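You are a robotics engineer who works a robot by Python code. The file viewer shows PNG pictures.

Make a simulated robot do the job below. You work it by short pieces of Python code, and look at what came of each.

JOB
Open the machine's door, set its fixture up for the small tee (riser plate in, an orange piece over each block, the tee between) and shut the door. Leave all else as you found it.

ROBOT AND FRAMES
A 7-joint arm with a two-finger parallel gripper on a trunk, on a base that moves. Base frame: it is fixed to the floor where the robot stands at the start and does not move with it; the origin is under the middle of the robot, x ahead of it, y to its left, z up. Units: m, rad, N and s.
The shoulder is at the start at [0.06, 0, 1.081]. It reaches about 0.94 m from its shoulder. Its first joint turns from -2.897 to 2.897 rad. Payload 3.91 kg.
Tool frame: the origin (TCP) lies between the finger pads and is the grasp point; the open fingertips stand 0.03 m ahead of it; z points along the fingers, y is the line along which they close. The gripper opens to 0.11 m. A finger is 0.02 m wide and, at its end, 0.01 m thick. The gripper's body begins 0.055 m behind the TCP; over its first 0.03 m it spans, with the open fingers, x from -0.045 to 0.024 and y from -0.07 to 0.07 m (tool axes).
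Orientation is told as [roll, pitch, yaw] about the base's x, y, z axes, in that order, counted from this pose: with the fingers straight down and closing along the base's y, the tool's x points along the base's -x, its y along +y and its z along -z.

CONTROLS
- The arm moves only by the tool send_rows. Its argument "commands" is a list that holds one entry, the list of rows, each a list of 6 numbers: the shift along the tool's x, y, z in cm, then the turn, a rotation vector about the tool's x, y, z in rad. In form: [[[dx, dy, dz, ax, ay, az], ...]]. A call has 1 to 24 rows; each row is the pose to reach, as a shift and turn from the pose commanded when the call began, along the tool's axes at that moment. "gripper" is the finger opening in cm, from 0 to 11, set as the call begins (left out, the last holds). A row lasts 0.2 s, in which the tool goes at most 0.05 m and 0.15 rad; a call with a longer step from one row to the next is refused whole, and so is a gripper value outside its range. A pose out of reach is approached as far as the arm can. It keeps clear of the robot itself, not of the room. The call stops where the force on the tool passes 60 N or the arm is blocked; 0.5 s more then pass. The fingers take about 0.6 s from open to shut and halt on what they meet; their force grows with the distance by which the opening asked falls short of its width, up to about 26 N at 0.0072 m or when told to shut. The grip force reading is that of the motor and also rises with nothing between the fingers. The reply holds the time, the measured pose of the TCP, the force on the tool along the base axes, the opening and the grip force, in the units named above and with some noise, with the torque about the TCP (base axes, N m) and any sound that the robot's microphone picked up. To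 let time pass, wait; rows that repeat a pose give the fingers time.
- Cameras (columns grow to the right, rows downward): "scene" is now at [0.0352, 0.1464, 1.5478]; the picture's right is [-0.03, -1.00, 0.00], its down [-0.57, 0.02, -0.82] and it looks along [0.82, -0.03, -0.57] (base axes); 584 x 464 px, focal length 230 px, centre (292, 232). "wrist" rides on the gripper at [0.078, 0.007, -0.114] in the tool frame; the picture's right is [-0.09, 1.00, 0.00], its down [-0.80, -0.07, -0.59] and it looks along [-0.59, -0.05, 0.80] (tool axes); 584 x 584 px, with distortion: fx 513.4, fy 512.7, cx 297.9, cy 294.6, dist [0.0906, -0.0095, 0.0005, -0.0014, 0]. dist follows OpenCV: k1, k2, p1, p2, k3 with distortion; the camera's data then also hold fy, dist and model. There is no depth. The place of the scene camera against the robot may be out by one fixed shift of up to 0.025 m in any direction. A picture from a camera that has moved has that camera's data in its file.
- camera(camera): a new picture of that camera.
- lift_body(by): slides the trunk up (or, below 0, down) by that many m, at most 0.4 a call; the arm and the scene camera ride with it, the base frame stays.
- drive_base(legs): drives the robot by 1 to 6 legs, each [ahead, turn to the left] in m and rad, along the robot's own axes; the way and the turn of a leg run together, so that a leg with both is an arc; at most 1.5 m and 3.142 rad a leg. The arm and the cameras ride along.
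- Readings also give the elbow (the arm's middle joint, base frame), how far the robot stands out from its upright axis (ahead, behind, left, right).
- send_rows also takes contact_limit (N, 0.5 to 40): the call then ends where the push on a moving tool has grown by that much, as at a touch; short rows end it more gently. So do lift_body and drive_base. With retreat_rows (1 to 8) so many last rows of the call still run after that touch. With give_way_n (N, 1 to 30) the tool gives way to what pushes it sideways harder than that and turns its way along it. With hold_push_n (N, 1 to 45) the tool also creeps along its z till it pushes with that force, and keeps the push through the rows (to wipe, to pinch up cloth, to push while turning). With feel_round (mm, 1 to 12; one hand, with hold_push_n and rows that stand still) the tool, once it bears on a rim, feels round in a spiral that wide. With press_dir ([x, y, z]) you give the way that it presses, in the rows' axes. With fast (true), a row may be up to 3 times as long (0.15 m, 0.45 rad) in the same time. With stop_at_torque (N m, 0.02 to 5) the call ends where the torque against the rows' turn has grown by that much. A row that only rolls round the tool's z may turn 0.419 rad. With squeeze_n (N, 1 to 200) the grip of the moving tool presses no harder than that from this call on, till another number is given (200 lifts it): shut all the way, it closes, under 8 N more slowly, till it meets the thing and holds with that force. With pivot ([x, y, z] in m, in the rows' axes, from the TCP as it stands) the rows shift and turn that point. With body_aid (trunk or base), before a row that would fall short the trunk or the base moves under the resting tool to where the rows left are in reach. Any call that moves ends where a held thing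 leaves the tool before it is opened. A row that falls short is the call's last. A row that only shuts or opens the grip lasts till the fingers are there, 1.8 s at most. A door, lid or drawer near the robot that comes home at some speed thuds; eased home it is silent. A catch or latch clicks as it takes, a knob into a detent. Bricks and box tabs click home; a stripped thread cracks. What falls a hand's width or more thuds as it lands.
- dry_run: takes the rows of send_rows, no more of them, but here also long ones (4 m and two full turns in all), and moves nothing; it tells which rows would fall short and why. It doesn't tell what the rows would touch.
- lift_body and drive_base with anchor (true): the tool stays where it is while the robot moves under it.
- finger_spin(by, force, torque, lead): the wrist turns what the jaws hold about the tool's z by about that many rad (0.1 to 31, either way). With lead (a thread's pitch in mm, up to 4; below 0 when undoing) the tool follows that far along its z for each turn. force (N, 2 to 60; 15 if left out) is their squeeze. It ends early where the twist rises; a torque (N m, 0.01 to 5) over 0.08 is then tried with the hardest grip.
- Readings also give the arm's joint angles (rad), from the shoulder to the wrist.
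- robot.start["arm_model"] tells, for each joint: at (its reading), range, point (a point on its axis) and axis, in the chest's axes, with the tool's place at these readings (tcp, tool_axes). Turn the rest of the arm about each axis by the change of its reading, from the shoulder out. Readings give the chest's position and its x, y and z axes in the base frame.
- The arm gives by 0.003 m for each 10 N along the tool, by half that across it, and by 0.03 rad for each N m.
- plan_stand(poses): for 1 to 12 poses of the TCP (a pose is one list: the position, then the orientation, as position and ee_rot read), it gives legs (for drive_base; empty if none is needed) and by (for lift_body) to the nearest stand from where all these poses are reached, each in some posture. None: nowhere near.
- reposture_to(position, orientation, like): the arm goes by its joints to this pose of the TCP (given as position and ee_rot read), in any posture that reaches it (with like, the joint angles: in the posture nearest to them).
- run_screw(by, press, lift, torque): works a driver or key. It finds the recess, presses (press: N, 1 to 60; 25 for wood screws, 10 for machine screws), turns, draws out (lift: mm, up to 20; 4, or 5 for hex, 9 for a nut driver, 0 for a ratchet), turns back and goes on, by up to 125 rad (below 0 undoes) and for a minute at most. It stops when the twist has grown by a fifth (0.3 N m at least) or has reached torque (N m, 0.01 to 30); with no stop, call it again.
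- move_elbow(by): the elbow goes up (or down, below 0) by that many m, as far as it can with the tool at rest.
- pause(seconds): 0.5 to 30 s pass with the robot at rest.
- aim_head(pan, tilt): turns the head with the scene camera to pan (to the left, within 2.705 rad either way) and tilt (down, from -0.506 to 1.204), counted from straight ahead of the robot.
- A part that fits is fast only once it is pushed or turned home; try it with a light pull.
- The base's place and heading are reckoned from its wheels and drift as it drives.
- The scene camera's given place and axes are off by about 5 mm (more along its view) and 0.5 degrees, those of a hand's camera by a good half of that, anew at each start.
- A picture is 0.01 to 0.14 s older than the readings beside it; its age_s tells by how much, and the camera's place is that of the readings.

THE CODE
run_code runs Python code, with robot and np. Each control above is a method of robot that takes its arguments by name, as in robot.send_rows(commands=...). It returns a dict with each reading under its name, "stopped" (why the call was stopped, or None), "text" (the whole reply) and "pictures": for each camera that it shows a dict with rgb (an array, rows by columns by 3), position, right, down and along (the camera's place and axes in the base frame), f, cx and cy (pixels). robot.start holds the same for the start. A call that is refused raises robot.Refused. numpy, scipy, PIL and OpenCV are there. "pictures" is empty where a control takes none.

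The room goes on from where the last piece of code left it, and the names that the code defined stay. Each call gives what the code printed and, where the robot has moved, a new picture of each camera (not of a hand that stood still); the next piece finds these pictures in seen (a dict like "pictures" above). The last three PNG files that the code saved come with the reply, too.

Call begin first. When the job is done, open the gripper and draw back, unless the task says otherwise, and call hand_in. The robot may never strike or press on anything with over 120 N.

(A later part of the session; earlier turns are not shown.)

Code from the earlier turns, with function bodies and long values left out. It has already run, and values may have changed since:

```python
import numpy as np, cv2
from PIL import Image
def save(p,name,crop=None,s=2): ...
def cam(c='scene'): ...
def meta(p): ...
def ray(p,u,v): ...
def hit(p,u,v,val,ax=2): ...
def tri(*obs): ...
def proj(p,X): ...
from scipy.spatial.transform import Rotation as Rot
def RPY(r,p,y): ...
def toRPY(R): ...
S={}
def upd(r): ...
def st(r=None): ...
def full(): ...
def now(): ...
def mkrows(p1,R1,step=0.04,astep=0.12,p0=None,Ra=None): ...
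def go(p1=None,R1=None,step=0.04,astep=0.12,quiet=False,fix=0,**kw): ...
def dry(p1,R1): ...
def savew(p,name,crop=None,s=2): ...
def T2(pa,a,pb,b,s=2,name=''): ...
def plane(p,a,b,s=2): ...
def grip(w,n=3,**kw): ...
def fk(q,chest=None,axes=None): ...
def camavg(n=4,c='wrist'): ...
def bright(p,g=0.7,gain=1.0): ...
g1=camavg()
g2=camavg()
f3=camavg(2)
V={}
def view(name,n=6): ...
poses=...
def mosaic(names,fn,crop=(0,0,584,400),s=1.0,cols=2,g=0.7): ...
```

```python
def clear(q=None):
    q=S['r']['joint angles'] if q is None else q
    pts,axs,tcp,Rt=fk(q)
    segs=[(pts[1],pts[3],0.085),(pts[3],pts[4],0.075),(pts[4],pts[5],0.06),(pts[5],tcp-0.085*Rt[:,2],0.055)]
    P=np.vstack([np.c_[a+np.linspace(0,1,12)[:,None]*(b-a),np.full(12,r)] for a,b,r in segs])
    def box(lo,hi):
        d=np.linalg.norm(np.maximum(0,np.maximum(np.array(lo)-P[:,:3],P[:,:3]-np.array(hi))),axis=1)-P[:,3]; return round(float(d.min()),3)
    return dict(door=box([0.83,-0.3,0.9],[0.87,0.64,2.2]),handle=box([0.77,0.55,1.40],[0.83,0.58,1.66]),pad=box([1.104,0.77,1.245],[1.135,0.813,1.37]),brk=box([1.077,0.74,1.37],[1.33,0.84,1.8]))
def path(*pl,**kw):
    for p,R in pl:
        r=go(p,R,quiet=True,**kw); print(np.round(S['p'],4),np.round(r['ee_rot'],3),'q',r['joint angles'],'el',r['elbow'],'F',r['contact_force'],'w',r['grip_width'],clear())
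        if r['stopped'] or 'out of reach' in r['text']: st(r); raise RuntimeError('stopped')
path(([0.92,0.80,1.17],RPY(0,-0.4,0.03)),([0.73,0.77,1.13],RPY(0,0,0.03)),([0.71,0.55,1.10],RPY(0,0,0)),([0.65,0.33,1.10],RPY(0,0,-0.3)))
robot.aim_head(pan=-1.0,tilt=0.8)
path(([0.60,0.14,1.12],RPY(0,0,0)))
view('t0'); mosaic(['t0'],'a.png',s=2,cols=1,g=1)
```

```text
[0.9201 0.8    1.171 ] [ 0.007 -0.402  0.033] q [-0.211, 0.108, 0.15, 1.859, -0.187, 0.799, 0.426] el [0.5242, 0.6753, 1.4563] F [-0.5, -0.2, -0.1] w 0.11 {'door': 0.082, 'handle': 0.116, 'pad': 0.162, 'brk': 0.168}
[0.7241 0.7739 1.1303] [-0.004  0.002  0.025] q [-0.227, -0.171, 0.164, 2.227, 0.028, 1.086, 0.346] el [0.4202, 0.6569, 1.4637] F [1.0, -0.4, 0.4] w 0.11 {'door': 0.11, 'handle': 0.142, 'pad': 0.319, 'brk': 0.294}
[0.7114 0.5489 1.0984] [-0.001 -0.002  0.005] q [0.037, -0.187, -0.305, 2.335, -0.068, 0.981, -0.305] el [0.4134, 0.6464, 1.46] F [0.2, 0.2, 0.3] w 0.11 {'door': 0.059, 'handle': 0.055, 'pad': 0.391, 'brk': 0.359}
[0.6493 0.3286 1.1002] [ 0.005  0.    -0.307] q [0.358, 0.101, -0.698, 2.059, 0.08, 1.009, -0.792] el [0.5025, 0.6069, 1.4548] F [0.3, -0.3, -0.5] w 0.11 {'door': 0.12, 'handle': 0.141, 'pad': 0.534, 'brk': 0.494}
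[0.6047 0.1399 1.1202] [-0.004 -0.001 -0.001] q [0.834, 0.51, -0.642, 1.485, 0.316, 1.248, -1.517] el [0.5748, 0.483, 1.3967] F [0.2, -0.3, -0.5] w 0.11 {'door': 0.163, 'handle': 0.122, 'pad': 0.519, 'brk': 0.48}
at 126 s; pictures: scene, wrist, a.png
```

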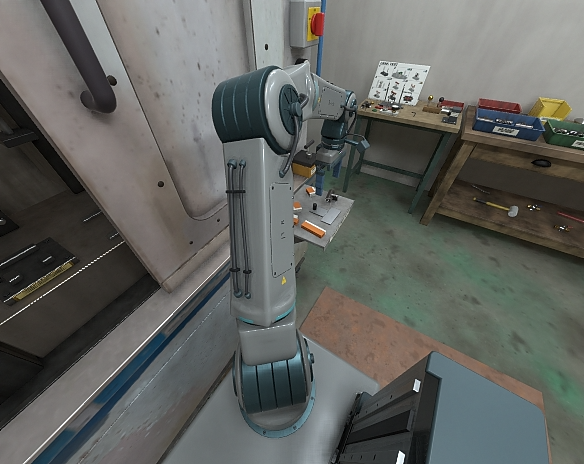

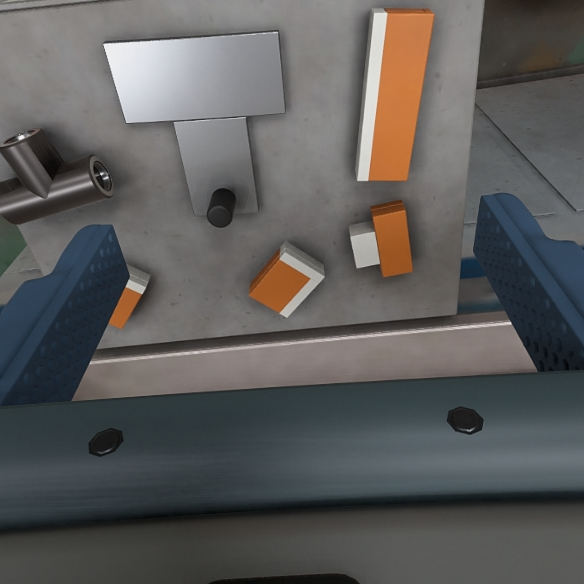

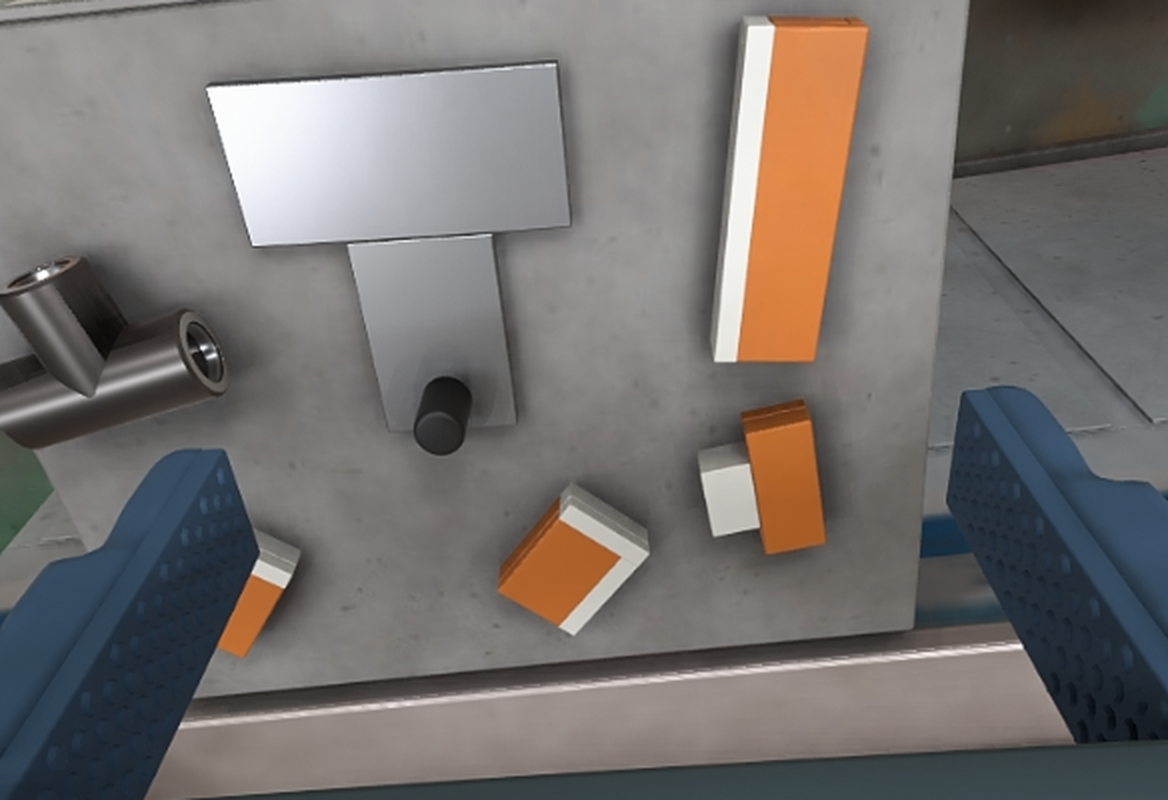

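```python
CAMT=np.array([0.078,0.007,-0.114])
def lookpose(target,yaw,pitch,dist):
    R=RPY(0,pitch,yaw); a=0.42
    d=R@np.array([-np.sin(a),-0.03,np.cos(a)])
    return np.array(target)-dist*d-R@CAMT,R
ctr=[0.665,0.11,0.93]
L=[(ctr,-0.8,0.1,0.30),(ctr,-1.57,0.0,0.32),(ctr,-1.57,-0.5,0.32),([0.66,0.12,0.93],-2.2,0.2,0.30),([0.66,0.14,0.93],-0.8,-0.5,0.28),([0.66,0.14,0.93],0,-0.4,0.28),([0.66,0.15,0.93],0.6,0.1,0.28)]
for i,l in enumerate(L):
    p,R=lookpose(*l); print(p)
    path((p,R)); view('t%d'%(i+1))
mosaic(['t1','t2','t3','t4'],'a.png',g=1); mosaic(['t5','t6','t7','t0'],'b.png',g=1)
```

```text
[0.6468 0.1316 1.0936]
[0.6441 0.1325 1.0934] [-0.002  0.106 -0.797] q [0.71, 0.691, -0.803, 1.365, 0.421, 1.368, -0.719] el [0.6301, 0.4622, 1.3576] F [-0.2, -0.5, 0.4] w 0.11 {'door': 0.103, 'handle': 0.086, 'pad': 0.48, 'brk': 0.442}
[0.6676 0.1625 1.1082]
[0.6663 0.1615 1.1076] [ 0.007  0.    -1.574] q [0.503, 0.644, -1.005, 1.508, 0.56, 1.297, 0.002] el [0.6469, 0.507, 1.3754] F [-1.0, 0.7, -0.2] w 0.11 {'door': 0.088, 'handle': 0.047, 'pad': 0.441, 'brk': 0.403}
[0.6675 0.2415 1.0612]
[0.6693 0.2441 1.0645] [-0.002 -0.496 -1.569] q [-0.136, 0.438, -1.304, 2.15, 0.426, 0.447, 0.175] el [0.6206, 0.6395, 1.4218] F [-0.5, -0.4, -0.2] w 0.11 {'door': 0.1, 'handle': 0.045, 'pad': 0.415, 'brk': 0.38}
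[0.6685 0.1283 1.0955]
[0.6684 0.1285 1.0936] [ 0.003  0.201 -2.2  ] q [0.702, 0.796, -0.967, 1.295, 0.75, 1.539, 0.541] el [0.6471, 0.4447, 1.3331] F [0.1, 0.5, -1.7] w 0.11 {'door': 0.093, 'handle': 0.089, 'pad': 0.475, 'brk': 0.437}
[0.5916 0.2125 1.037 ]
[0.5908 0.2112 1.0383] [-0.008 -0.501 -0.798] q [0.808, 0.241, -0.625, 2.192, 0.955, 0.506, -1.391] el [0.5155, 0.5527, 1.4413] F [0.6, 0.4, -0.1] w 0.11 {'door': 0.212, 'handle': 0.169, 'pad': 0.546, 'brk': 0.507}
[0.5715 0.1414 1.0464]
[0.5709 0.1418 1.0442] [ 0.009 -0.402  0.002] q [1.086, 0.534, -0.541, 1.707, 0.759, 1.115, -1.969] el [0.5346, 0.4476, 1.3899] F [0.1, 0.0, 0.2] w 0.11 {'door': 0.211, 'handle': 0.172, 'pad': 0.565, 'brk': 0.529}
[0.6412 0.1388 1.0746]
[0.6423 0.138  1.0735] [0.001 0.098 0.603] q [0.766, 0.564, -0.592, 1.527, 0.232, 1.11, -1.984] el [0.5971, 0.4815, 1.3879] F [0.9, 0.1, 0.6] w 0.11 {'door': 0.11, 'handle': 0.1, 'pad': 0.498, 'brk': 0.459}
at 144 s; pictures: scene, wrist, a.png, b.png
```

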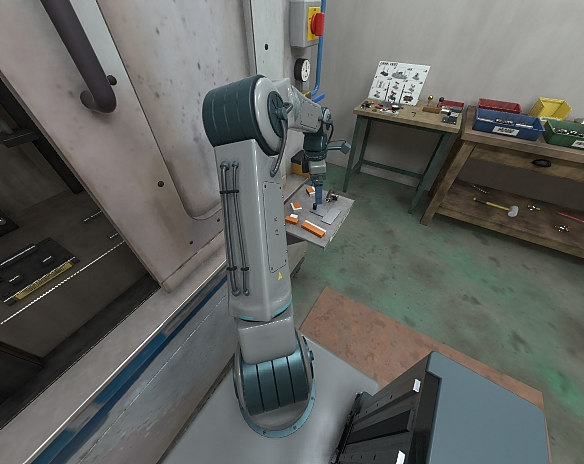

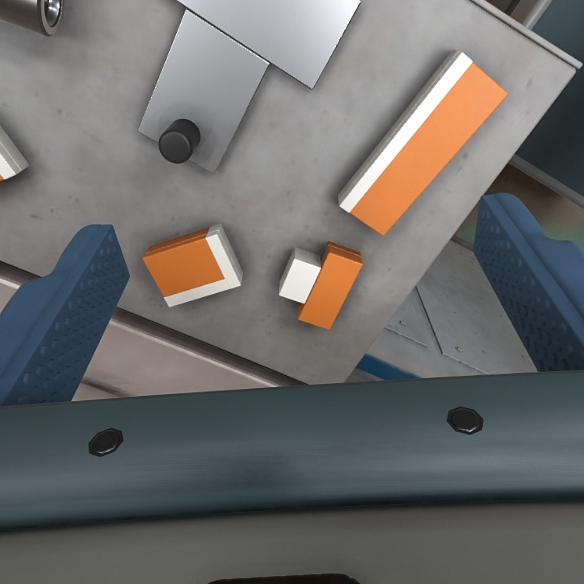

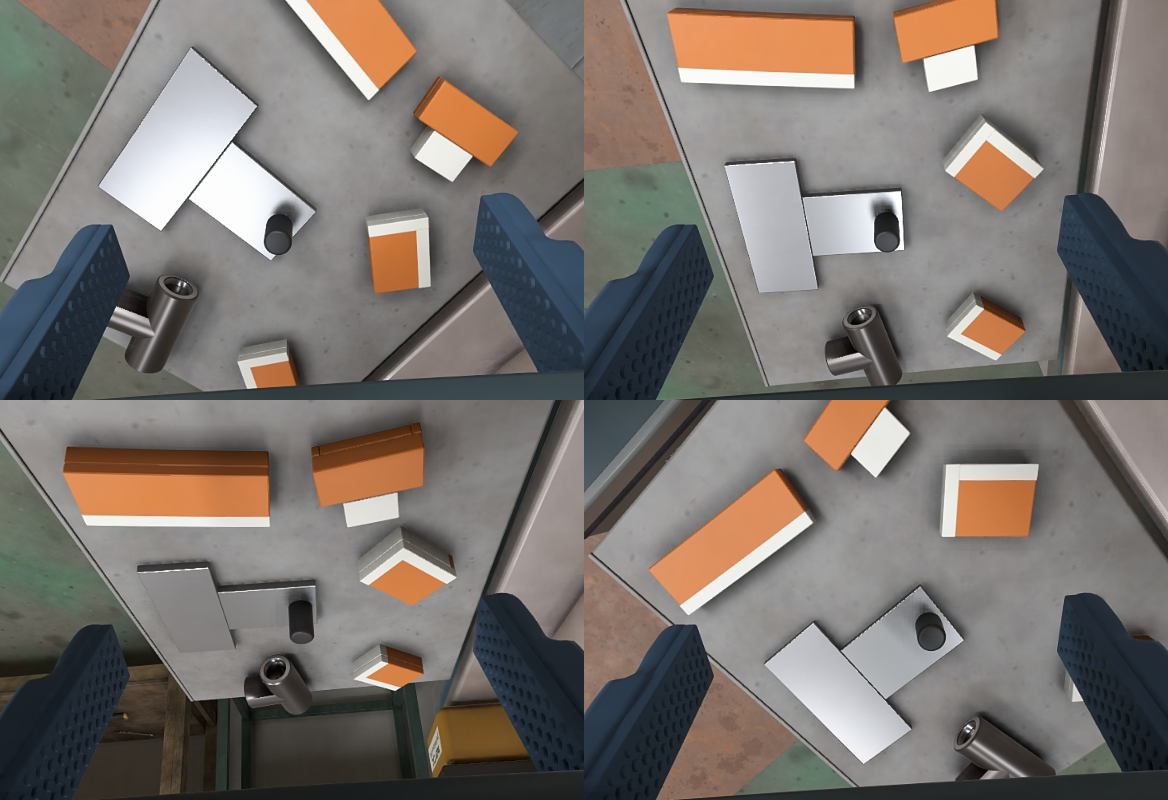

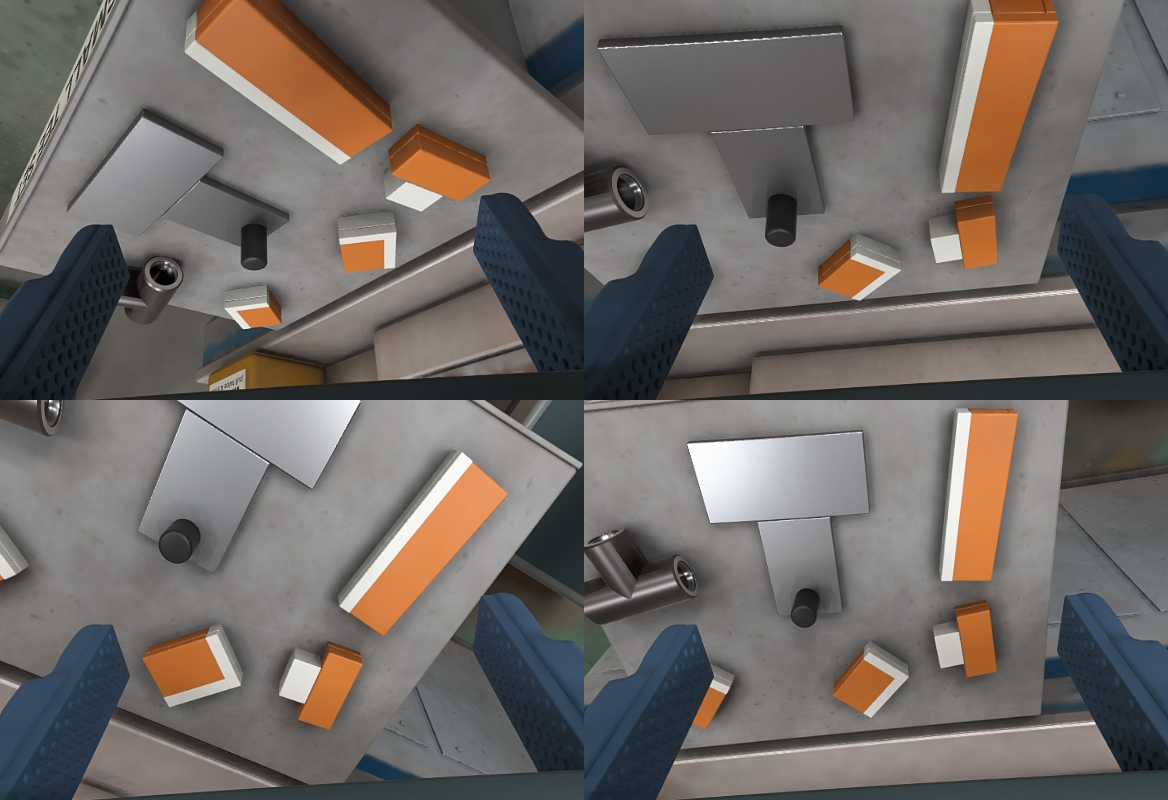

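```python
from scipy.optimize import least_squares
from scipy.ndimage import map_coordinates, gaussian_filter
CAL=np.zeros(6)
def cpose(p,cal=None):
    cal=CAL if cal is None else cal
    Rc=np.array([p['right'],p['down'],p['along']]).T
    U,_,Vt=np.linalg.svd(Rc); Rc=U@Vt
    return np.array(p['position'])+Rc@cal[:3], Rc@Rot.from_rotvec(cal[3:6]).as_matrix()
def P2(p,X,cal=None):
    o,Rc=cpose(p,cal); c=(np.atleast_2d(X)-o)@Rc
    x=c[:,0]/c[:,2]; y=c[:,1]/c[:,2]; k1,k2,p1_,p2_,k3=p['dist']; r2=x*x+y*y; f=1+k1*r2+k2*r2*r2
    xd=x*f+2*p1_*x*y+p2_*(r2+2*x*x); yd=y*f+p1_*(r2+2*y*y)+2*p2_*x*y
    return np.c_[p['f']*xd+p['cx'],p['fy']*yd+p['cy']]
def calp(p):
    o,Rc=cpose(p); q=dict(p); q['position']=o; q['right'],q['down'],q['along']=Rc.T; return q
man={'P1':dict(t0=(103.3,43.3),t1=(99,186),t2=(175,292),t4=(279,362),t6=(14,42)),
'P2':dict(t0=(277.8,31.3),t1=(192,48),t2=(141,164),t4=(181,263),t6=(259,31),t5=(144,114)),
'P3':dict(t0=(285,112.3),t1=(257,105),t2=(211,161),t4=(230,222),t6=(270,121),t7=(313,88)),
'P4':dict(t0=(126.3,123.3),t1=(163,230),t2=(233,289),t4=(327,329),t6=(66,134)),
'S1':dict(t0=(194.3,215.8),t1=(272,259),t2=(321,249),t4=(380,240),t7=(138,131)),
'S2':dict(t0=(258.3,211.3),t1=(315,212),t2=(317,190),t4=(336,187)),
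'La':dict(t0=(356,180.5),t1=(370,99),t2=(270,88),t3=(269,126),t4=(230,120),t5=(341,164),t6=(357,192),t7=(339,206)),
'Lb':dict(t0=(407,180.5),t1=(416,51),t4=(194,71),t5=(391,131),t6=(416,191),t7=(384,235)),
'Lc':dict(t2=(99,82),t3=(85,125),t4=(103,214)),
'Ld':dict(t0=(434,13),t4=(65,171),t7=(507,93)),
'Aa':dict(t0=(324.5,276.5),t2=(400,124),t4=(363,65),t5=(396,232),t7=(242,286),t6=(317,270)),
'Ab':dict(t0=(286.5,317.5),t1=(430,287),t2=(459,170),t4=(454,64),t5=(394,268),t7=(169,306),t6=(273,300)),
'Ac':dict(t0=(249.5,295),t1=(375,293),t2=(418,210),t4=(445,136),t5=(344,273),t7=(143,257),t3=(411,205)),
'Ad':dict(t1=(369,224),t2=(361,168),t4=(357,137),t5=(339,231),t7=(207,238)),
'Ea':dict(t0=(383,277),t1=(491,166),t2=(414,38),t3=(423,85),t5=(472,202),t6=(381,269),t7=(298,320)),
'Eb':dict(t0=(412,272.5),t1=(517,130),t5=(490,177),t6=(413,265),t7=(330,329)),
'Ec':dict(t0=(372.5,211),t2=(319,63),t3=(322,107),t4=(255,70),t5=(391,170),t6=(372,209),t7=(325,250)),
'Ed':dict(t0=(403,206),t4=(221,39),t6=(411,206),t7=(362,261)),
'Ee':dict(t0=(356,268),t1=(453,182),t2=(393,79),t3=(399,120),t4=(325,32),t5=(420,211),t7=(279,295)),
'Ef':dict(t0=(350,235),t1=(412,153),t2=(346,92),t3=(348,127),t4=(292,77),t5=(386,196)),
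'K':dict(t0=(219.5,215.5),t1=(278,241),t2=(303,241),t4=(348,238),t7=(175,146),t5=(253,261),t6=(196,237))}
keys=list(man)
X0=np.array([tri(*[(V[v],*uv) for v,uv in man[k].items()])[0] for k in keys])
def res(x):
    out=[]
    for i,k in enumerate(keys):
        for v,uv in man[k].items(): out.append(P2(V[v],x[6+3*i:9+3*i],x[:6])[0]-uv)
    return np.r_[np.ravel(out),x[:3]/0.005,x[3:6]/0.008]
x0=np.r_[np.zeros(6),X0.ravel()]
print('before',np.sqrt(np.mean(res(x0)**2)))
s=least_squares(res,x0,loss='soft_l1',x_scale=1e-3); print('after',np.sqrt(np.mean(s.fun**2)),s.x[:6])
PT={k:s.x[6+3*i:9+3*i] for i,k in enumerate(keys)}
for k in keys: print(k,PT[k],{v:tuple(np.round(P2(V[v],PT[k],s.x[:6])[0]-uv,1).tolist()) for v,uv in man[k].items()})
```

```text
before 2.9702213934402093
after 1.665372733827405 [-0.0028 -0.001  -0.0075  0.0053  0.0147 -0.0036]
P1 [0.5731 0.0338 0.9221] {'t0': (0.7, -0.4), 't1': (-0.6, -0.7), 't2': (0.4, -0.3), 't4': (1.4, 0.1), 't6': (-0.3, 0.4)}
P2 [0.5742 0.1297 0.9233] {'t0': (0.8, 1.1), 't1': (-0.2, -0.6), 't2': (0.0, 0.8), 't4': (0.1, 0.7), 't6': (-0.3, -0.1), 't5': (0.3, -0.5)}
P3 [0.6161 0.1296 0.9245] {'t0': (0.6, 0.3), 't1': (-0.1, 0.6), 't2': (-0.9, -0.1), 't4': (-0.5, 1.0), 't6': (0.3, -1.1), 't7': (-2.1, 1.1)}
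P4 [0.6154 0.0346 0.9252] {'t0': (0.8, 0.1), 't1': (-2.3, 0.3), 't2': (0.3, 0.1), 't4': (0.1, -0.2), 't6': (0.1, -0.1)}
S1 [0.6795 0.0619 0.924 ] {'t0': (0.8, -0.2), 't1': (-1.1, 0.7), 't2': (-0.4, -0.1), 't4': (-0.2, -0.8), 't7': (-0.6, 0.2)}
S2 [0.6793 0.1049 0.9247] {'t0': (-0.2, 0.1), 't1': (0.2, -1.0), 't2': (-0.1, 1.0), 't4': (0.2, -0.4)}
La [0.6577 0.1712 0.9358] {'t0': (1.6, 0.1), 't1': (-1.3, 0.4), 't2': (0.5, -0.5), 't3': (3.7, 0.1), 't4': (-1.0, 2.9), 't5': (0.1, -0.3), 't6': (1.3, 0.2), 't7': (-0.9, -0.7)}
Lb [0.66   0.2015 0.9362] {'t0': (-0.5, -0.1), 't1': (-0.0, 0.1), 't4': (-3.5, 0.2), 't5': (1.3, -0.0), 't6': (0.2, 0.1), 't7': (-2.3, -0.5)}
Lc [0.568  0.1809 0.9365] {'t2': (-2.8, -1.6), 't3': (4.5, 0.0), 't4': (0.4, 0.9)}
Ld [0.5704 0.2107 0.9355] {'t0': (0.3, 0.1), 't4': (-1.2, -0.0), 't7': (-1.6, -0.3)}
Aa [0.7284 0.1471 0.9364] {'t0': (0.2, 0.0), 't2': (1.9, -1.9), 't4': (-1.3, 0.5), 't5': (0.1, 0.3), 't7': (-1.8, -1.5), 't6': (-0.0, 0.4)}
Ab [0.7636 0.1163 0.9361] {'t0': (-0.2, -0.1), 't1': (-0.8, -0.7), 't2': (0.8, -0.8), 't4': (0.1, 1.6), 't5': (0.3, -0.2), 't7': (-0.7, 0.1), 't6': (2.1, 0.6)}
Ac [0.7409 0.091  0.9356] {'t0': (-0.4, 0.3), 't1': (-0.5, -0.6), 't2': (-0.4, 0.9), 't4': (-1.9, 0.1), 't5': (0.8, -1.1), 't7': (-0.6, 0.9), 't3': (2.7, 0.1)}
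Ad [0.7065 0.1207 0.9318] {'t1': (-1.7, -0.1), 't2': (0.4, -0.1), 't4': (1.0, -1.6), 't5': (0.1, 2.1), 't7': (9.5, -6.7)}
Ea [0.7324 0.1889 0.9364] {'t0': (0.6, 0.1), 't1': (-0.6, -0.3), 't2': (0.4, -1.7), 't3': (3.3, 1.2), 't5': (-11.7, -0.2), 't6': (0.4, 0.2), 't7': (-0.1, -1.2)}
Eb [0.7285 0.2093 0.9365] {'t0': (0.9, -1.9), 't1': (0.2, 0.9), 't5': (0.5, 3.3), 't6': (0.9, -1.4), 't7': (-0.7, -1.0)}
Ec [0.6843 0.1804 0.9326] {'t0': (-1.1, 4.1), 't2': (0.1, -0.4), 't3': (1.9, -3.8), 't4': (-0.8, 2.4), 't5': (-0.7, 0.0), 't6': (0.1, 9.4), 't7': (1.6, -1.2)}
Ed [0.6814 0.2027 0.9287] {'t0': (1.6, -0.2), 't4': (-0.1, -0.3), 't6': (-0.0, 0.6), 't7': (-1.2, -1.9)}
Ee [0.7227 0.1701 0.9372] {'t0': (1.0, 0.1), 't1': (-1.3, -0.8), 't2': (0.4, 0.2), 't3': (1.5, -0.8), 't4': (-0.4, 2.5), 't5': (1.3, 1.7), 't7': (-0.3, -0.4)}
Ef [0.6971 0.1658 0.9347] {'t0': (-0.1, 0.2), 't1': (1.3, 3.4), 't2': (-1.5, -0.8), 't3': (1.3, -1.0), 't4': (-0.7, 1.9), 't5': (-0.7, 0.4)}
K [0.6684 0.0832 0.9482] {'t0': (0.1, 0.0), 't1': (-0.9, 0.5), 't2': (0.1, -0.1), 't4': (-0.3, -0.4), 't7': (0.0, 0.0), 't5': (0.7, 1.0), 't6': (0.0, -1.2)}
at 144 s; pictures: none, as the robot has not moved
```

```python
CAL=s.x[:6].copy()
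def P2(p,X,cal=None):
    cal=CAL if cal is None else cal
    o,Rc=cpose(p,cal); c=(np.atleast_2d(X)-o)@Rc
    x=c[:,0]/c[:,2]; y=c[:,1]/c[:,2]; k1,k2,p1_,p2_,k3=p['dist']; r2=x*x+y*y; f=1+k1*r2+k2*r2*r2
    xd=x*f+2*p1_*x*y+p2_*(r2+2*x*x); yd=y*f+p1_*(r2+2*y*y)+2*p2_*x*y
    fs=1+(cal[6] if len(cal)>6 else 0)
    return np.c_[fs*p['f']*xd+p['cx'],fs*p['fy']*yd+p['cy']]
p=V['t0']
for c in (np.zeros(6),CAL):
    print([P2(p,p['tp']+p['tR']@np.array([sx*0.01,sy*0.055,0.03]),c)[0].round(1) for sy in(-1,1) for sx in (1,-1)])
a=Image.fromarray(bright(p)['rgb'].astype(np.uint8))
im=Image.new('RGB',(1200,720)); im.paste(a.crop((50,190,150,310)).resize((600,720),Image.BICUBIC),(0,0)); im.paste(a.crop((450,170,550,290)).resize((600,720),Image.BICUBIC),(600,0)); im.save('a.png')
def xf(pose,pts):
    c,s_=np.cos(pose[2]),np.sin(pose[2]); pts=np.array(pts,float)
    return np.c_[pose[0]+c*pts[:,0]-s_*pts[:,1],pose[1]+s_*pts[:,0]+c*pts[:,1],pts[:,2]]
def loop(P): return [(P[i],P[(i+1)%len(P)]) for i in range(len(P))]
def rect(x0,x1,y0,y1,z): return [(x0,y0,z),(x1,y0,z),(x1,y1,z),(x0,y1,z)]
def findedges(p,edges,cal,w=3,n=8,thr=4,mask=True,sig=0.6):
    if 'sm' not in p: p['sm']=gaussian_filter(np.asarray(p['rgb'],float),(sig,sig,0))
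    im=p['sm']; out=[]
    ts=np.arange(-w-1,w+1.01,0.25)
    for ei,(A,B) in enumerate(edges):
        A=np.array(A);B=np.array(B)
        for f in np.linspace(0.12,0.88,n):
            u=P2(p,[A+f*(B-A),A+(f+0.01)*(B-A)],cal); t=u[1]-u[0]; t/=np.linalg.norm(t)+1e-12; nn=np.array([-t[1],t[0]]); u=u[0]
            if not(6<u[0]<578 and 6<u[1]<400-u[0]*0.062): continue
            if mask and ((u[0]<135 and u[1]>218) or (u[0]>468 and u[1]>188)): continue
            G=u[None,None]+ts[:,None,None]*nn+np.array([-1.5,0,1.5])[None,:,None]*t
            pr=np.stack([map_coordinates(im[...,c],[G[...,1],G[...,0]],order=1,mode='nearest').mean(1) for c in range(3)],1)
            g=np.linalg.norm(pr[4:]-pr[:-4],axis=1); tt=ts[2:-2]
            k=np.argmax(g*np.exp(-0.5*(tt/w)**2))
            if k<3 or k>len(g)-4 or g[k]<thr: continue
            k=k-2+np.argmax(g[k-2:k+3]); 
            if k<2 or k>len(g)-3: continue
            ww=g[k-2:k+3]-g[k-2:k+3].min()+1e-9
            out.append((ei,f,u+nn*(ww@tt[k-2:k+3]/ww.sum()),nn))
    return out
def edgeres(p,edges,obs,cal):
    if not obs: return np.zeros(0)
    E=np.array(edges,float); ei=np.array([o[0] for o in obs]); f=np.array([o[1] for o in obs])[:,None]
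    U=P2(p,E[ei,0]*(1-f)+E[ei,1]*f,cal)
    return np.sum((U-np.array([o[2] for o in obs]))*np.array([o[3] for o in obs]),1)
def overlay(p,edges,fn=None,crop=(0,0,584,400),s=2,g=1,cal=None,col=(0,255,0)):
    im=np.ascontiguousarray(np.asarray(Image.fromarray(bright(p,g)['rgb'].astype(np.uint8)).crop(crop).resize((int((crop[2]-crop[0])*s),int((crop[3]-crop[1])*s)),Image.BICUBIC))).copy()
    for A,B in edges:
        A=np.array(A);B=np.array(B)
        u=(P2(p,A+np.linspace(0,1,8)[:,None]*(B-A),cal)+0.5-np.array(crop[:2]))*s-0.5
        if np.abs(u).max()<1e4: cv2.polylines(im,[np.round(u*16).astype(np.int32)],False,col,1,cv2.LINE_AA,4)
    if fn: Image.fromarray(im).save(fn)
    return im
# parameters
def ang(a,b): return np.arctan2(b[1]-a[1],b[0]-a[0])
G0=dict(px=PT['P1'][0]/2+PT['P2'][0]/2,py=PT['P1'][1]/2+PT['P2'][1]/2,pa=ang(PT['P1'],PT['P2'])-np.pi/2,pw=0.048,pd=0.042,sw=0.0215,sl=0.106,pz=0.924,
 lx=PT['La'][0],ly=PT['La'][1],la=ang(PT['Lc'],PT['La']),ll=0.09,lw=0.0305,lt=0.008,cz=0.936,
 ax=PT['Aa'][0],ay=PT['Aa'][1],aa=ang(PT['Aa'],PT['Ab']),al=0.0468,aw=0.034,at1=0.008,at2=0.008,
 ex=PT['Ea'][0],ey=PT['Ea'][1],ea=ang(PT['Ea'],PT['Eb'])-np.pi/2,el=0.046,ew=0.021,e0=0.0115,e1=0.0345,et=0.017,ez=0.936)
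def traymodel(g):
    E=[]
    z=g['pz']; E+=loop(xf((g['px'],g['py'],g['pa']),[(0,-g['pw'],z),(0,g['pw'],z),(g['pd'],g['pw'],z),(g['pd'],g['sw'],z),(g['sl'],g['sw'],z),(g['sl'],-g['sw'],z),(g['pd'],-g['sw'],z),(g['pd'],-g['pw'],z)]))
    z=g['cz']; ps=(g['lx'],g['ly'],g['la']); E+=loop(xf(ps,rect(-g['ll'],0,0,g['lw'],z))); E.append(tuple(xf(ps,[(-g['ll'],g['lt'],z),(0,g['lt'],z)])))
    ps=(g['ax'],g['ay'],g['aa']); E+=loop(xf(ps,rect(0,g['al'],-g['aw'],0,z)))
    q=xf(ps,[(g['al'],-g['at1'],z),(g['at2'],-g['at1'],z),(g['at2'],-g['aw'],z)]); E+=[(q[0],q[1]),(q[1],q[2])]
    ps=(g['ex'],g['ey'],g['ea']); E+=loop(xf(ps,rect(-g['el'],0,0,g['ew'],z)))
    q=xf(ps,rect(-g['e1'],-g['e0'],-g['et'],0,g['ez'])); E+=[(q[0],q[1]),(q[1],q[2]),(q[3],q[0])]
    return E
tv=['t%d'%i for i in range(8)]
gk=list(G0); 
def fitall(g,cal,ws,free_f=True,sv=(0.0004,0.001)):
    dv=np.zeros((len(tv),6))
    for w in ws:
        E=traymodel(g); obs={v:findedges(V[v],E,cal+np.r_[dv[i],0],w,thr=10) for i,v in enumerate(tv)}
        def res(x):
            gg=dict(zip(gk,x[7:7+len(gk)])); E=traymodel(gg); d=x[7+len(gk):].reshape(-1,6)
            return np.concatenate([edgeres(V[v],E,obs[v],x[:7]+np.r_[d[i],0])/1.5 for i,v in enumerate(tv)]+[x[:3]/0.01,x[3:6]/0.02,[x[6]/(0.03 if free_f else 1e-5)],(d[:,:3]/sv[0]*0.4).ravel(),(d[:,3:]/sv[1]*0.4).ravel()])
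        s=least_squares(res,np.r_[cal,[g[k] for k in gk],dv.ravel()],loss='soft_l1',f_scale=0.4,x_scale=1e-3)
        cal=s.x[:7]; g=dict(zip(gk,s.x[7:7+len(gk)])); dv=s.x[7+len(gk):].reshape(-1,6)
        print(w,len(s.fun),np.median(np.abs(s.fun))*1.5,cal)
    return g,cal,dv
G1,cal1,dv=fitall(G0,np.r_[CAL,0],[5,3,2,2])
print({k:round(float(v),4) for k,v in G1.items()}); print(dv)
overlay(V['t1'],traymodel(G1),'b.png',cal=cal1+np.r_[dv[1],0])
```

```text
[array([125.1, 207.8]), array([143.1, 262.7]), array([491.2, 177.2]), array([482.1, 236.4])]
[array([133.9, 216.7]), array([149.8, 269. ]), array([482.4, 190.2]), array([473.9, 245.6])]
5 1476 0.20439841349263088 [-0.0005 -0.0016 -0.0027  0.0054  0.0069  0.0005  0.0017]
3 1595 0.18827092940741208 [-0.0007 -0.0018 -0.0012  0.0064  0.0075  0.0005  0.0037]
2 1584 0.16862084849485726 [-0.0004 -0.0011 -0.0022  0.0076  0.0066  0.0012  0.0041]
2 1556 0.1494321452472137 [-0.0001 -0.0011 -0.0037  0.006   0.0046  0.0027  0.0004]
{'px': 0.5741, 'py': 0.0856, 'pa': -0.0155, 'pw': 0.0452, 'pd': 0.0418, 'sw': 0.0214, 'sl': 0.1043, 'pz': 0.9258, 'lx': 0.6578, 'ly': 0.1703, 'la': -0.1107, 'll': 0.0889, 'lw': 0.0306, 'lt': 0.0068, 'cz': 0.9365, 'ax': 0.7278, 'ay': 0.1463, 'aa': -0.7251, 'al': 0.0456, 'aw': 0.0343, 'at1': 0.0072, 'at2': 0.0071, 'ex': 0.7321, 'ey': 0.1866, 'ea': 0.146, 'el': 0.0486, 'ew': 0.0211, 'e0': 0.0118, 'e1': 0.0378, 'et': 0.0165, 'ez': 0.9365}
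[[ 0.0004 -0.0001  0.0008  0.0001  0.0002  0.0002]
 [-0.     -0.0005 -0.0003  0.0002 -0.0006  0.001 ]
 [-0.0001  0.0003 -0.001   0.0003 -0.     -0.0003]
 [ 0.0013  0.0004 -0.      0.0003  0.0002 -0.0013]
 [-0.0001  0.0002  0.0002  0.0001 -0.     -0.0003]
 [ 0.0001 -0.0002 -0.0001 -0.0013 -0.      0.0006]
 [-0.0003  0.0002 -0.0002 -0.0003  0.0009  0.0013]
 [-0.0008 -0.0005  0.0012  0.0002 -0.0003 -0.001 ]]
at 144 s; pictures: a.png, b.png
```

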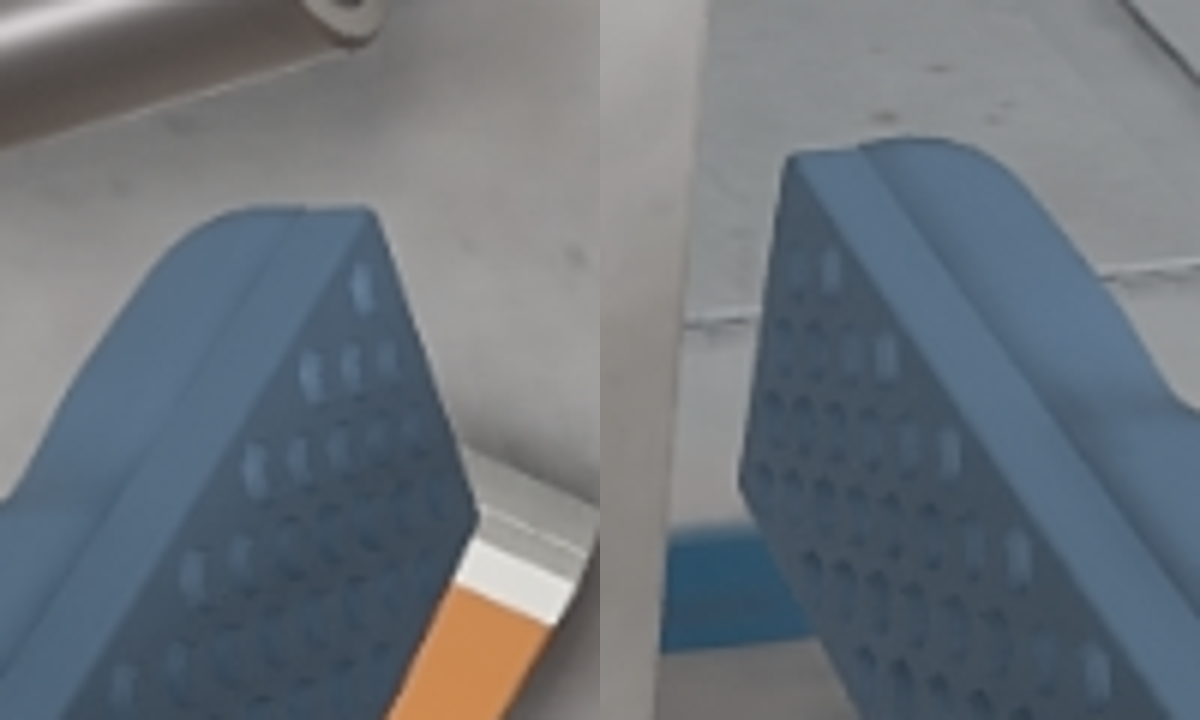

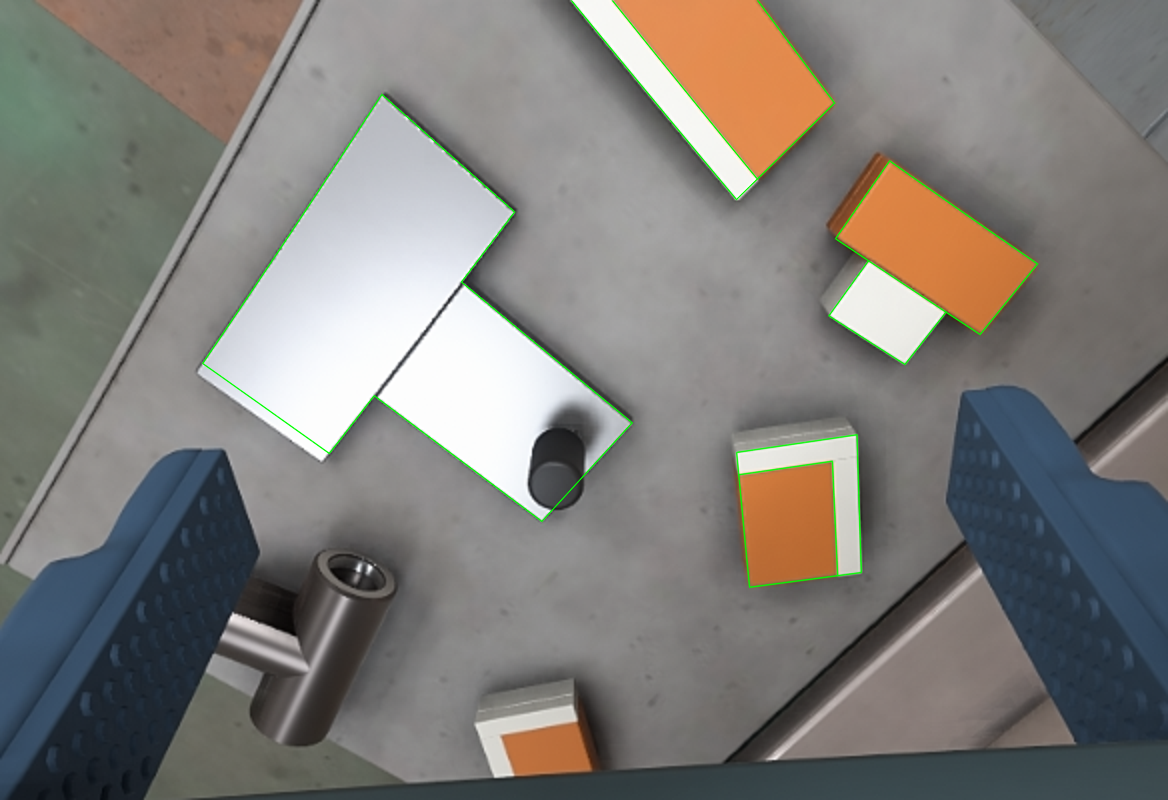

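```python
for k,p in V.items():
    o,Rc=cpose(p,np.zeros(6))
    print(k,p['tR'].T@(o-p['tp']),Rot.from_matrix(p['tR'].T@Rc).as_rotvec())
_tm=traymodel
def traymodel(g):
    E=_tm(g); z=g['pz']
    E[:8]=loop(xf((g['px'],g['py'],g['pa']),[(0,-g['pw2'],z),(0,g['pw'],z),(g['pd'],g['pw'],z),(g['pd'],g['sw'],z),(g['sl'],g['sw'],z),(g['sl'],-g['sw'],z),(g['pd'],-g['sw'],z),(g['pd'],-g['pw2'],z)]))
    return E
G1['pw2']=0.049; gk=list(G1)
G1,cal1,dv=fitall(G1,cal1,[4,2,2,2],sv=(0.001,0.002))
print({k:round(float(v),4) for k,v in G1.items()}); print(dv)
```

```text
f0 [ 0.0769  0.005  -0.1131] [-0.4846 -0.5265  1.5945]
f1 [ 0.0776  0.0045 -0.1119] [-0.4838 -0.5275  1.5974]
f2 [ 0.0771  0.0063 -0.1117] [-0.4813 -0.5267  1.5977]
f3 [ 0.077   0.007  -0.1126] [-0.4837 -0.5234  1.5969]
f4 [ 0.077   0.0056 -0.1115] [-0.4813 -0.5272  1.5987]
f5 [ 0.0781  0.0059 -0.1119] [-0.4803 -0.5278  1.599 ]
f6 [ 0.078   0.0051 -0.113 ] [-0.4818 -0.527   1.5968]
f7 [ 0.0776  0.0044 -0.1118] [-0.4825 -0.5243  1.598 ]
t0 [ 0.0783  0.0036 -0.1135] [-0.485  -0.5253  1.5981]
t1 [ 0.0756  0.0064 -0.1121] [-0.4808 -0.5237  1.5954]
t2 [ 0.0777  0.0101 -0.1122] [-0.4822 -0.5267  1.5961]
t3 [ 0.0776  0.0076 -0.1123] [-0.4811 -0.5246  1.5981]
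t4 [ 0.0785  0.0088 -0.1138] [-0.4829 -0.5272  1.5971]
t5 [ 0.0767  0.0072 -0.1118] [-0.4806 -0.5235  1.5971]
t6 [ 0.076   0.0056 -0.111 ] [-0.4802 -0.5279  1.596 ]
t7 [ 0.0772  0.0065 -0.1159] [-0.4796 -0.5262  1.5969]
4 1598 0.13689155036574358 [ 0.0001 -0.0018 -0.0019  0.0051  0.0037  0.0033 -0.0011]
2 1596 0.14098257792282817 [-0.     -0.0018 -0.0018  0.0051  0.004   0.0033 -0.0009]
2 1596 0.1363733860233967 [-0.     -0.0018 -0.0018  0.0051  0.004   0.0033 -0.0009]
2 1596 0.1369472745585686 [-0.     -0.0018 -0.0018  0.0051  0.004   0.0033 -0.0009]
{'px': 0.5743, 'py': 0.0861, 'pa': -0.0181, 'pw': 0.0448, 'pd': 0.0416, 'sw': 0.0213, 'sl': 0.1038, 'pz': 0.9258, 'lx': 0.6577, 'ly': 0.1702, 'la': -0.1111, 'll': 0.0883, 'lw': 0.0304, 'lt': 0.0067, 'cz': 0.9365, 'ax': 0.7273, 'ay': 0.1462, 'aa': -0.7257, 'al': 0.0454, 'aw': 0.0341, 'at1': 0.0071, 'at2': 0.0071, 'ex': 0.7316, 'ey': 0.1863, 'ea': 0.1453, 'el': 0.0483, 'ew': 0.021, 'e0': 0.0117, 'e1': 0.0376, 'et': 0.0164, 'ez': 0.9365, 'pw2': 0.0488}
[[ 0.0006 -0.0002  0.0009  0.0001 -0.0001  0.0004]
 [ 0.0001 -0.0008 -0.0005 -0.0003 -0.0009  0.0014]
 [-0.      0.0002 -0.001   0.0003 -0.0004 -0.001 ]
 [ 0.0015  0.0004  0.      0.0003 -0.0004 -0.0024]
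 [-0.0003  0.0004  0.0003  0.0007  0.0001 -0.0003]
 [ 0.0001 -0.     -0.0002 -0.0009 -0.0001  0.0007]
 [-0.0008  0.0003 -0.0005  0.      0.0027  0.0028]
 [-0.0008 -0.0007  0.0012 -0.0001  0.0003 -0.0011]]
at 144 s; pictures: none, as the robot has not moved
```

```python
CAL=cal1.copy(); CAL[6]=0
RTC0=Rot.from_rotvec(np.mean([Rot.from_matrix(p['tR'].T@cpose(p,np.zeros(6))[1]).as_rotvec() for p in V.values()],0)).as_matrix()
RTC=RTC0@Rot.from_rotvec(CAL[3:6]).as_matrix()
tTC_mean=np.mean([p['tR'].T@(cpose(p)[0]-p['tp']) for p in V.values()],0); print('cal cam in reported tool',tTC_mean)
obsF=[(0.11,-1,1,(111.6,224.6)),(0.11,-1,-1,(129.5,275.7)),(0.11,1,1,(481,195.5)),(0.11,1,-1,(472.8,250.5)),(0.0701,-1,1,(178,220)),(0.0701,-1,-1,(190,271)),(0.0701,1,1,(413,201)),(0.0701,1,-1,(409,256))]
def toolcam(t,R=None):
    R=RTC if R is None else R
    q=dict(V['t0']); q['position']=t; q['right'],q['down'],q['along']=R.T; return q
def res(x):
    q=toolcam(x[:3],RTC@Rot.from_rotvec(x[4:7]).as_matrix())
    return np.r_[np.ravel([P2(q,[sx*x[3],sy*w/2,0.03],np.zeros(6))[0]-uv for w,sy,sx,uv in obsF]),x[4:7]/0.003]
s=least_squares(res,np.r_[tTC_mean,0.01,0,0,0],x_scale=1e-3); print(s.x,s.fun)
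save(bright(V['f1'],0.6,1.3),'a.png',(120,50,500,340),3)
save(bright(V['f5'],0.6,1.3),'b.png',(70,20,550,300),2.5)
```

```text
cal cam in reported tool [ 0.0798  0.0064 -0.1129]
[ 0.0799  0.0067 -0.1093  0.0094 -0.0001  0.0009 -0.0027] [-0.0355  0.0495 -0.097   0.3067  0.3321 -0.2431  0.67   -0.2191 -0.3183 -0.0744  0.9104  0.5721 -1.2603  0.343  -0.1245 -0.7186 -0.0278  0.2866
 -0.9104]
at 144 s; pictures: a.png, b.png
```

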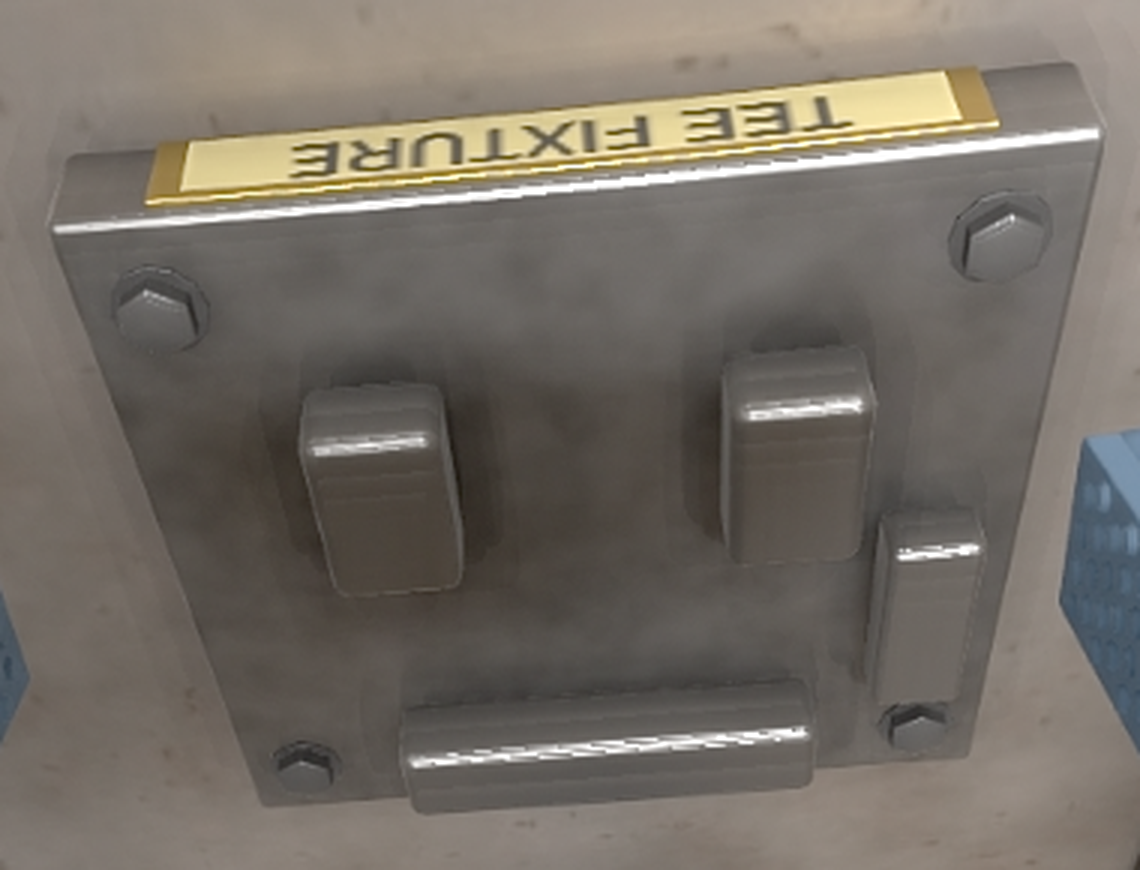

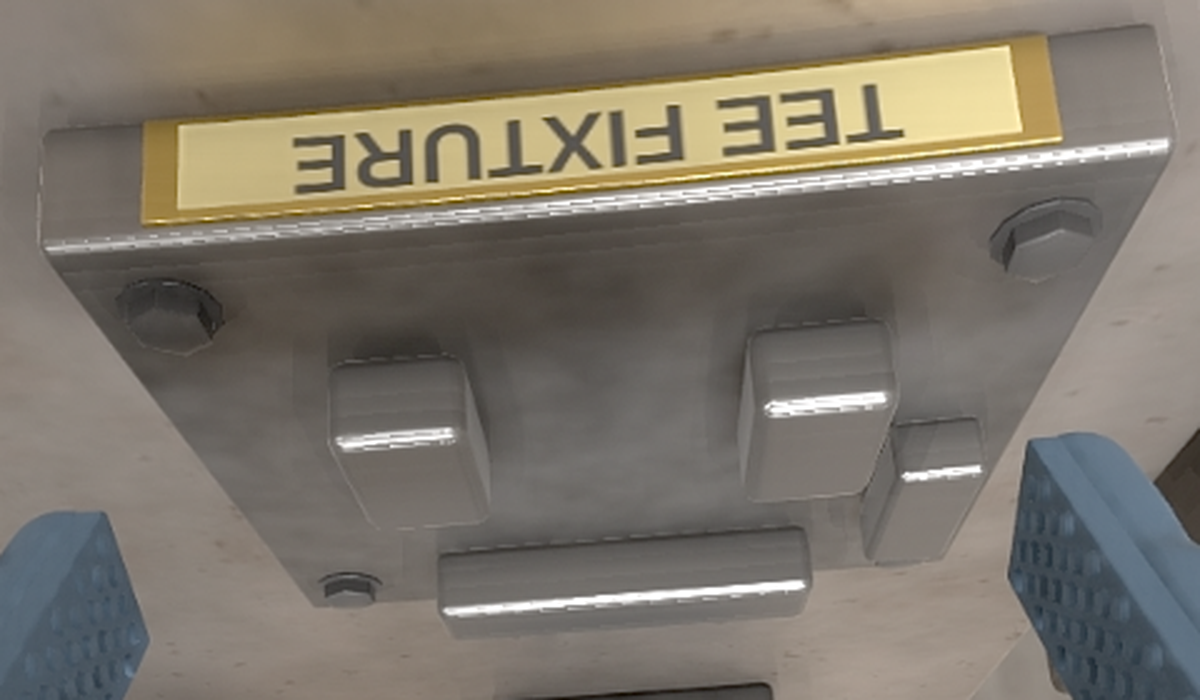

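```python
TTC=np.array([0.0799,0.0066,-0.1115])
def A1(x,y): return (V['f1'],120+(x+.5)/3-.5,50+(y+.5)/3-.5)
def A5(x,y): return (V['f5'],70+(x+.5)/2.5-.5,20+(y+.5)/2.5-.5)
def tric(*o): return tri(*[(calp(p),u,v) for p,u,v in o])
FP={}
for n,a,b in [('lab RB',(188,141),(178,125)),('lab RT',(180,192),(177,209)),('lab LB',(945,71),(1007,45)),('lab LT',(963,122),(1021,131)),
 ('R1',(313,451),(336,444)),('R2',(428,440),(455,435)),('L1',(745,413),(765,409)),('L2',(863,403),(886,398)),('E1',(897,553),(901,477)),('E2',(980,547),(982,469)),('B1',(410,762),(443,611)),('B2',(808,731),(805,586)),
 ('pl FR',(53,231),(42,249)),('pl FL',(1103,133),(1170,146)),('pl BR',(262,806),(315,606)),('Rback1',(338,596),(375,528)),('Rback2',(460,588),(487,518)),('Lback1',(735,565),(748,502)),('Lback2',(858,558),(865,492)),('Eback1',(878,705),(872,563)),('Eback2',(957,700),(942,560)),
 ('Bback1',(415,813),(455,637)),('Bback2',(810,785),(800,612)),('Rbot',(372,384),(400,356)),('Lbot',(800,348),(820,321)),('Bbot',(600,692),(620,540))]:
    X,e=tric(A1(*a),A5(*b)); FP[n]=X; print(n,X,e)
```

```text
lab RB [1.0374 0.7338 1.0208] [0.0004, 0.0004]
lab RT [1.0379 0.7338 1.0337] [0.0002, 0.0002]
lab LB [1.0336 0.8456 1.0217] [0.0002, 0.0002]
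lab LT [1.0344 0.8459 1.0344] [0.0002, 0.0002]
R1 [1.071  0.7482 1.0524] [0.0002, 0.0002]
R2 [1.0698 0.7667 1.0529] [0.0003, 0.0003]
L1 [1.0679 0.815  1.0531] [0.0, 0.0]
L2 [1.0674 0.833  1.0531] [0.0003, 0.0003]
E1 [1.1023 0.8431 1.0501] [0.0002, 0.0002]
E2 [1.1024 0.8573 1.0497] [0.0003, 0.0003]
B1 [1.1494 0.7544 1.052 ] [0.0, 0.0]
B2 [1.1441 0.8313 1.0539] [0.0003, 0.0003]
pl FR [1.0416 0.7145 1.0361] [0.0, 0.0]
pl FL [1.0357 0.8646 1.0378] [0.0002, 0.0002]
pl BR [1.1806 0.719  1.0368] [0.0006, 0.0006]
Rback1 [1.1022 0.748  1.0529] [0.0004, 0.0004]
Rback2 [1.1025 0.7685 1.0523] [0.0001, 0.0001]
Lback1 [1.0986 0.8151 1.0545] [0.0002, 0.0002]
Lback2 [1.0991 0.8356 1.0539] [0.0002, 0.0002]
Eback1 [1.1409 0.8447 1.051 ] [0.0005, 0.0005]
Eback2 [1.1396 0.8588 1.0519] [0.0003, 0.0003]
Bback1 [1.1652 0.7543 1.0526] [0.0007, 0.0007]
Bback2 [1.1618 0.8329 1.0533] [0.0, 0.0]
Rbot [1.0698 0.7579 1.0384] [0.0007, 0.0007]
Lbot [1.0672 0.8249 1.0392] [0.0002, 0.0002]
Bbot [1.1456 0.7929 1.0399] [0.0007, 0.0007]
at 144 s; pictures: none, as the robot has not moved
```

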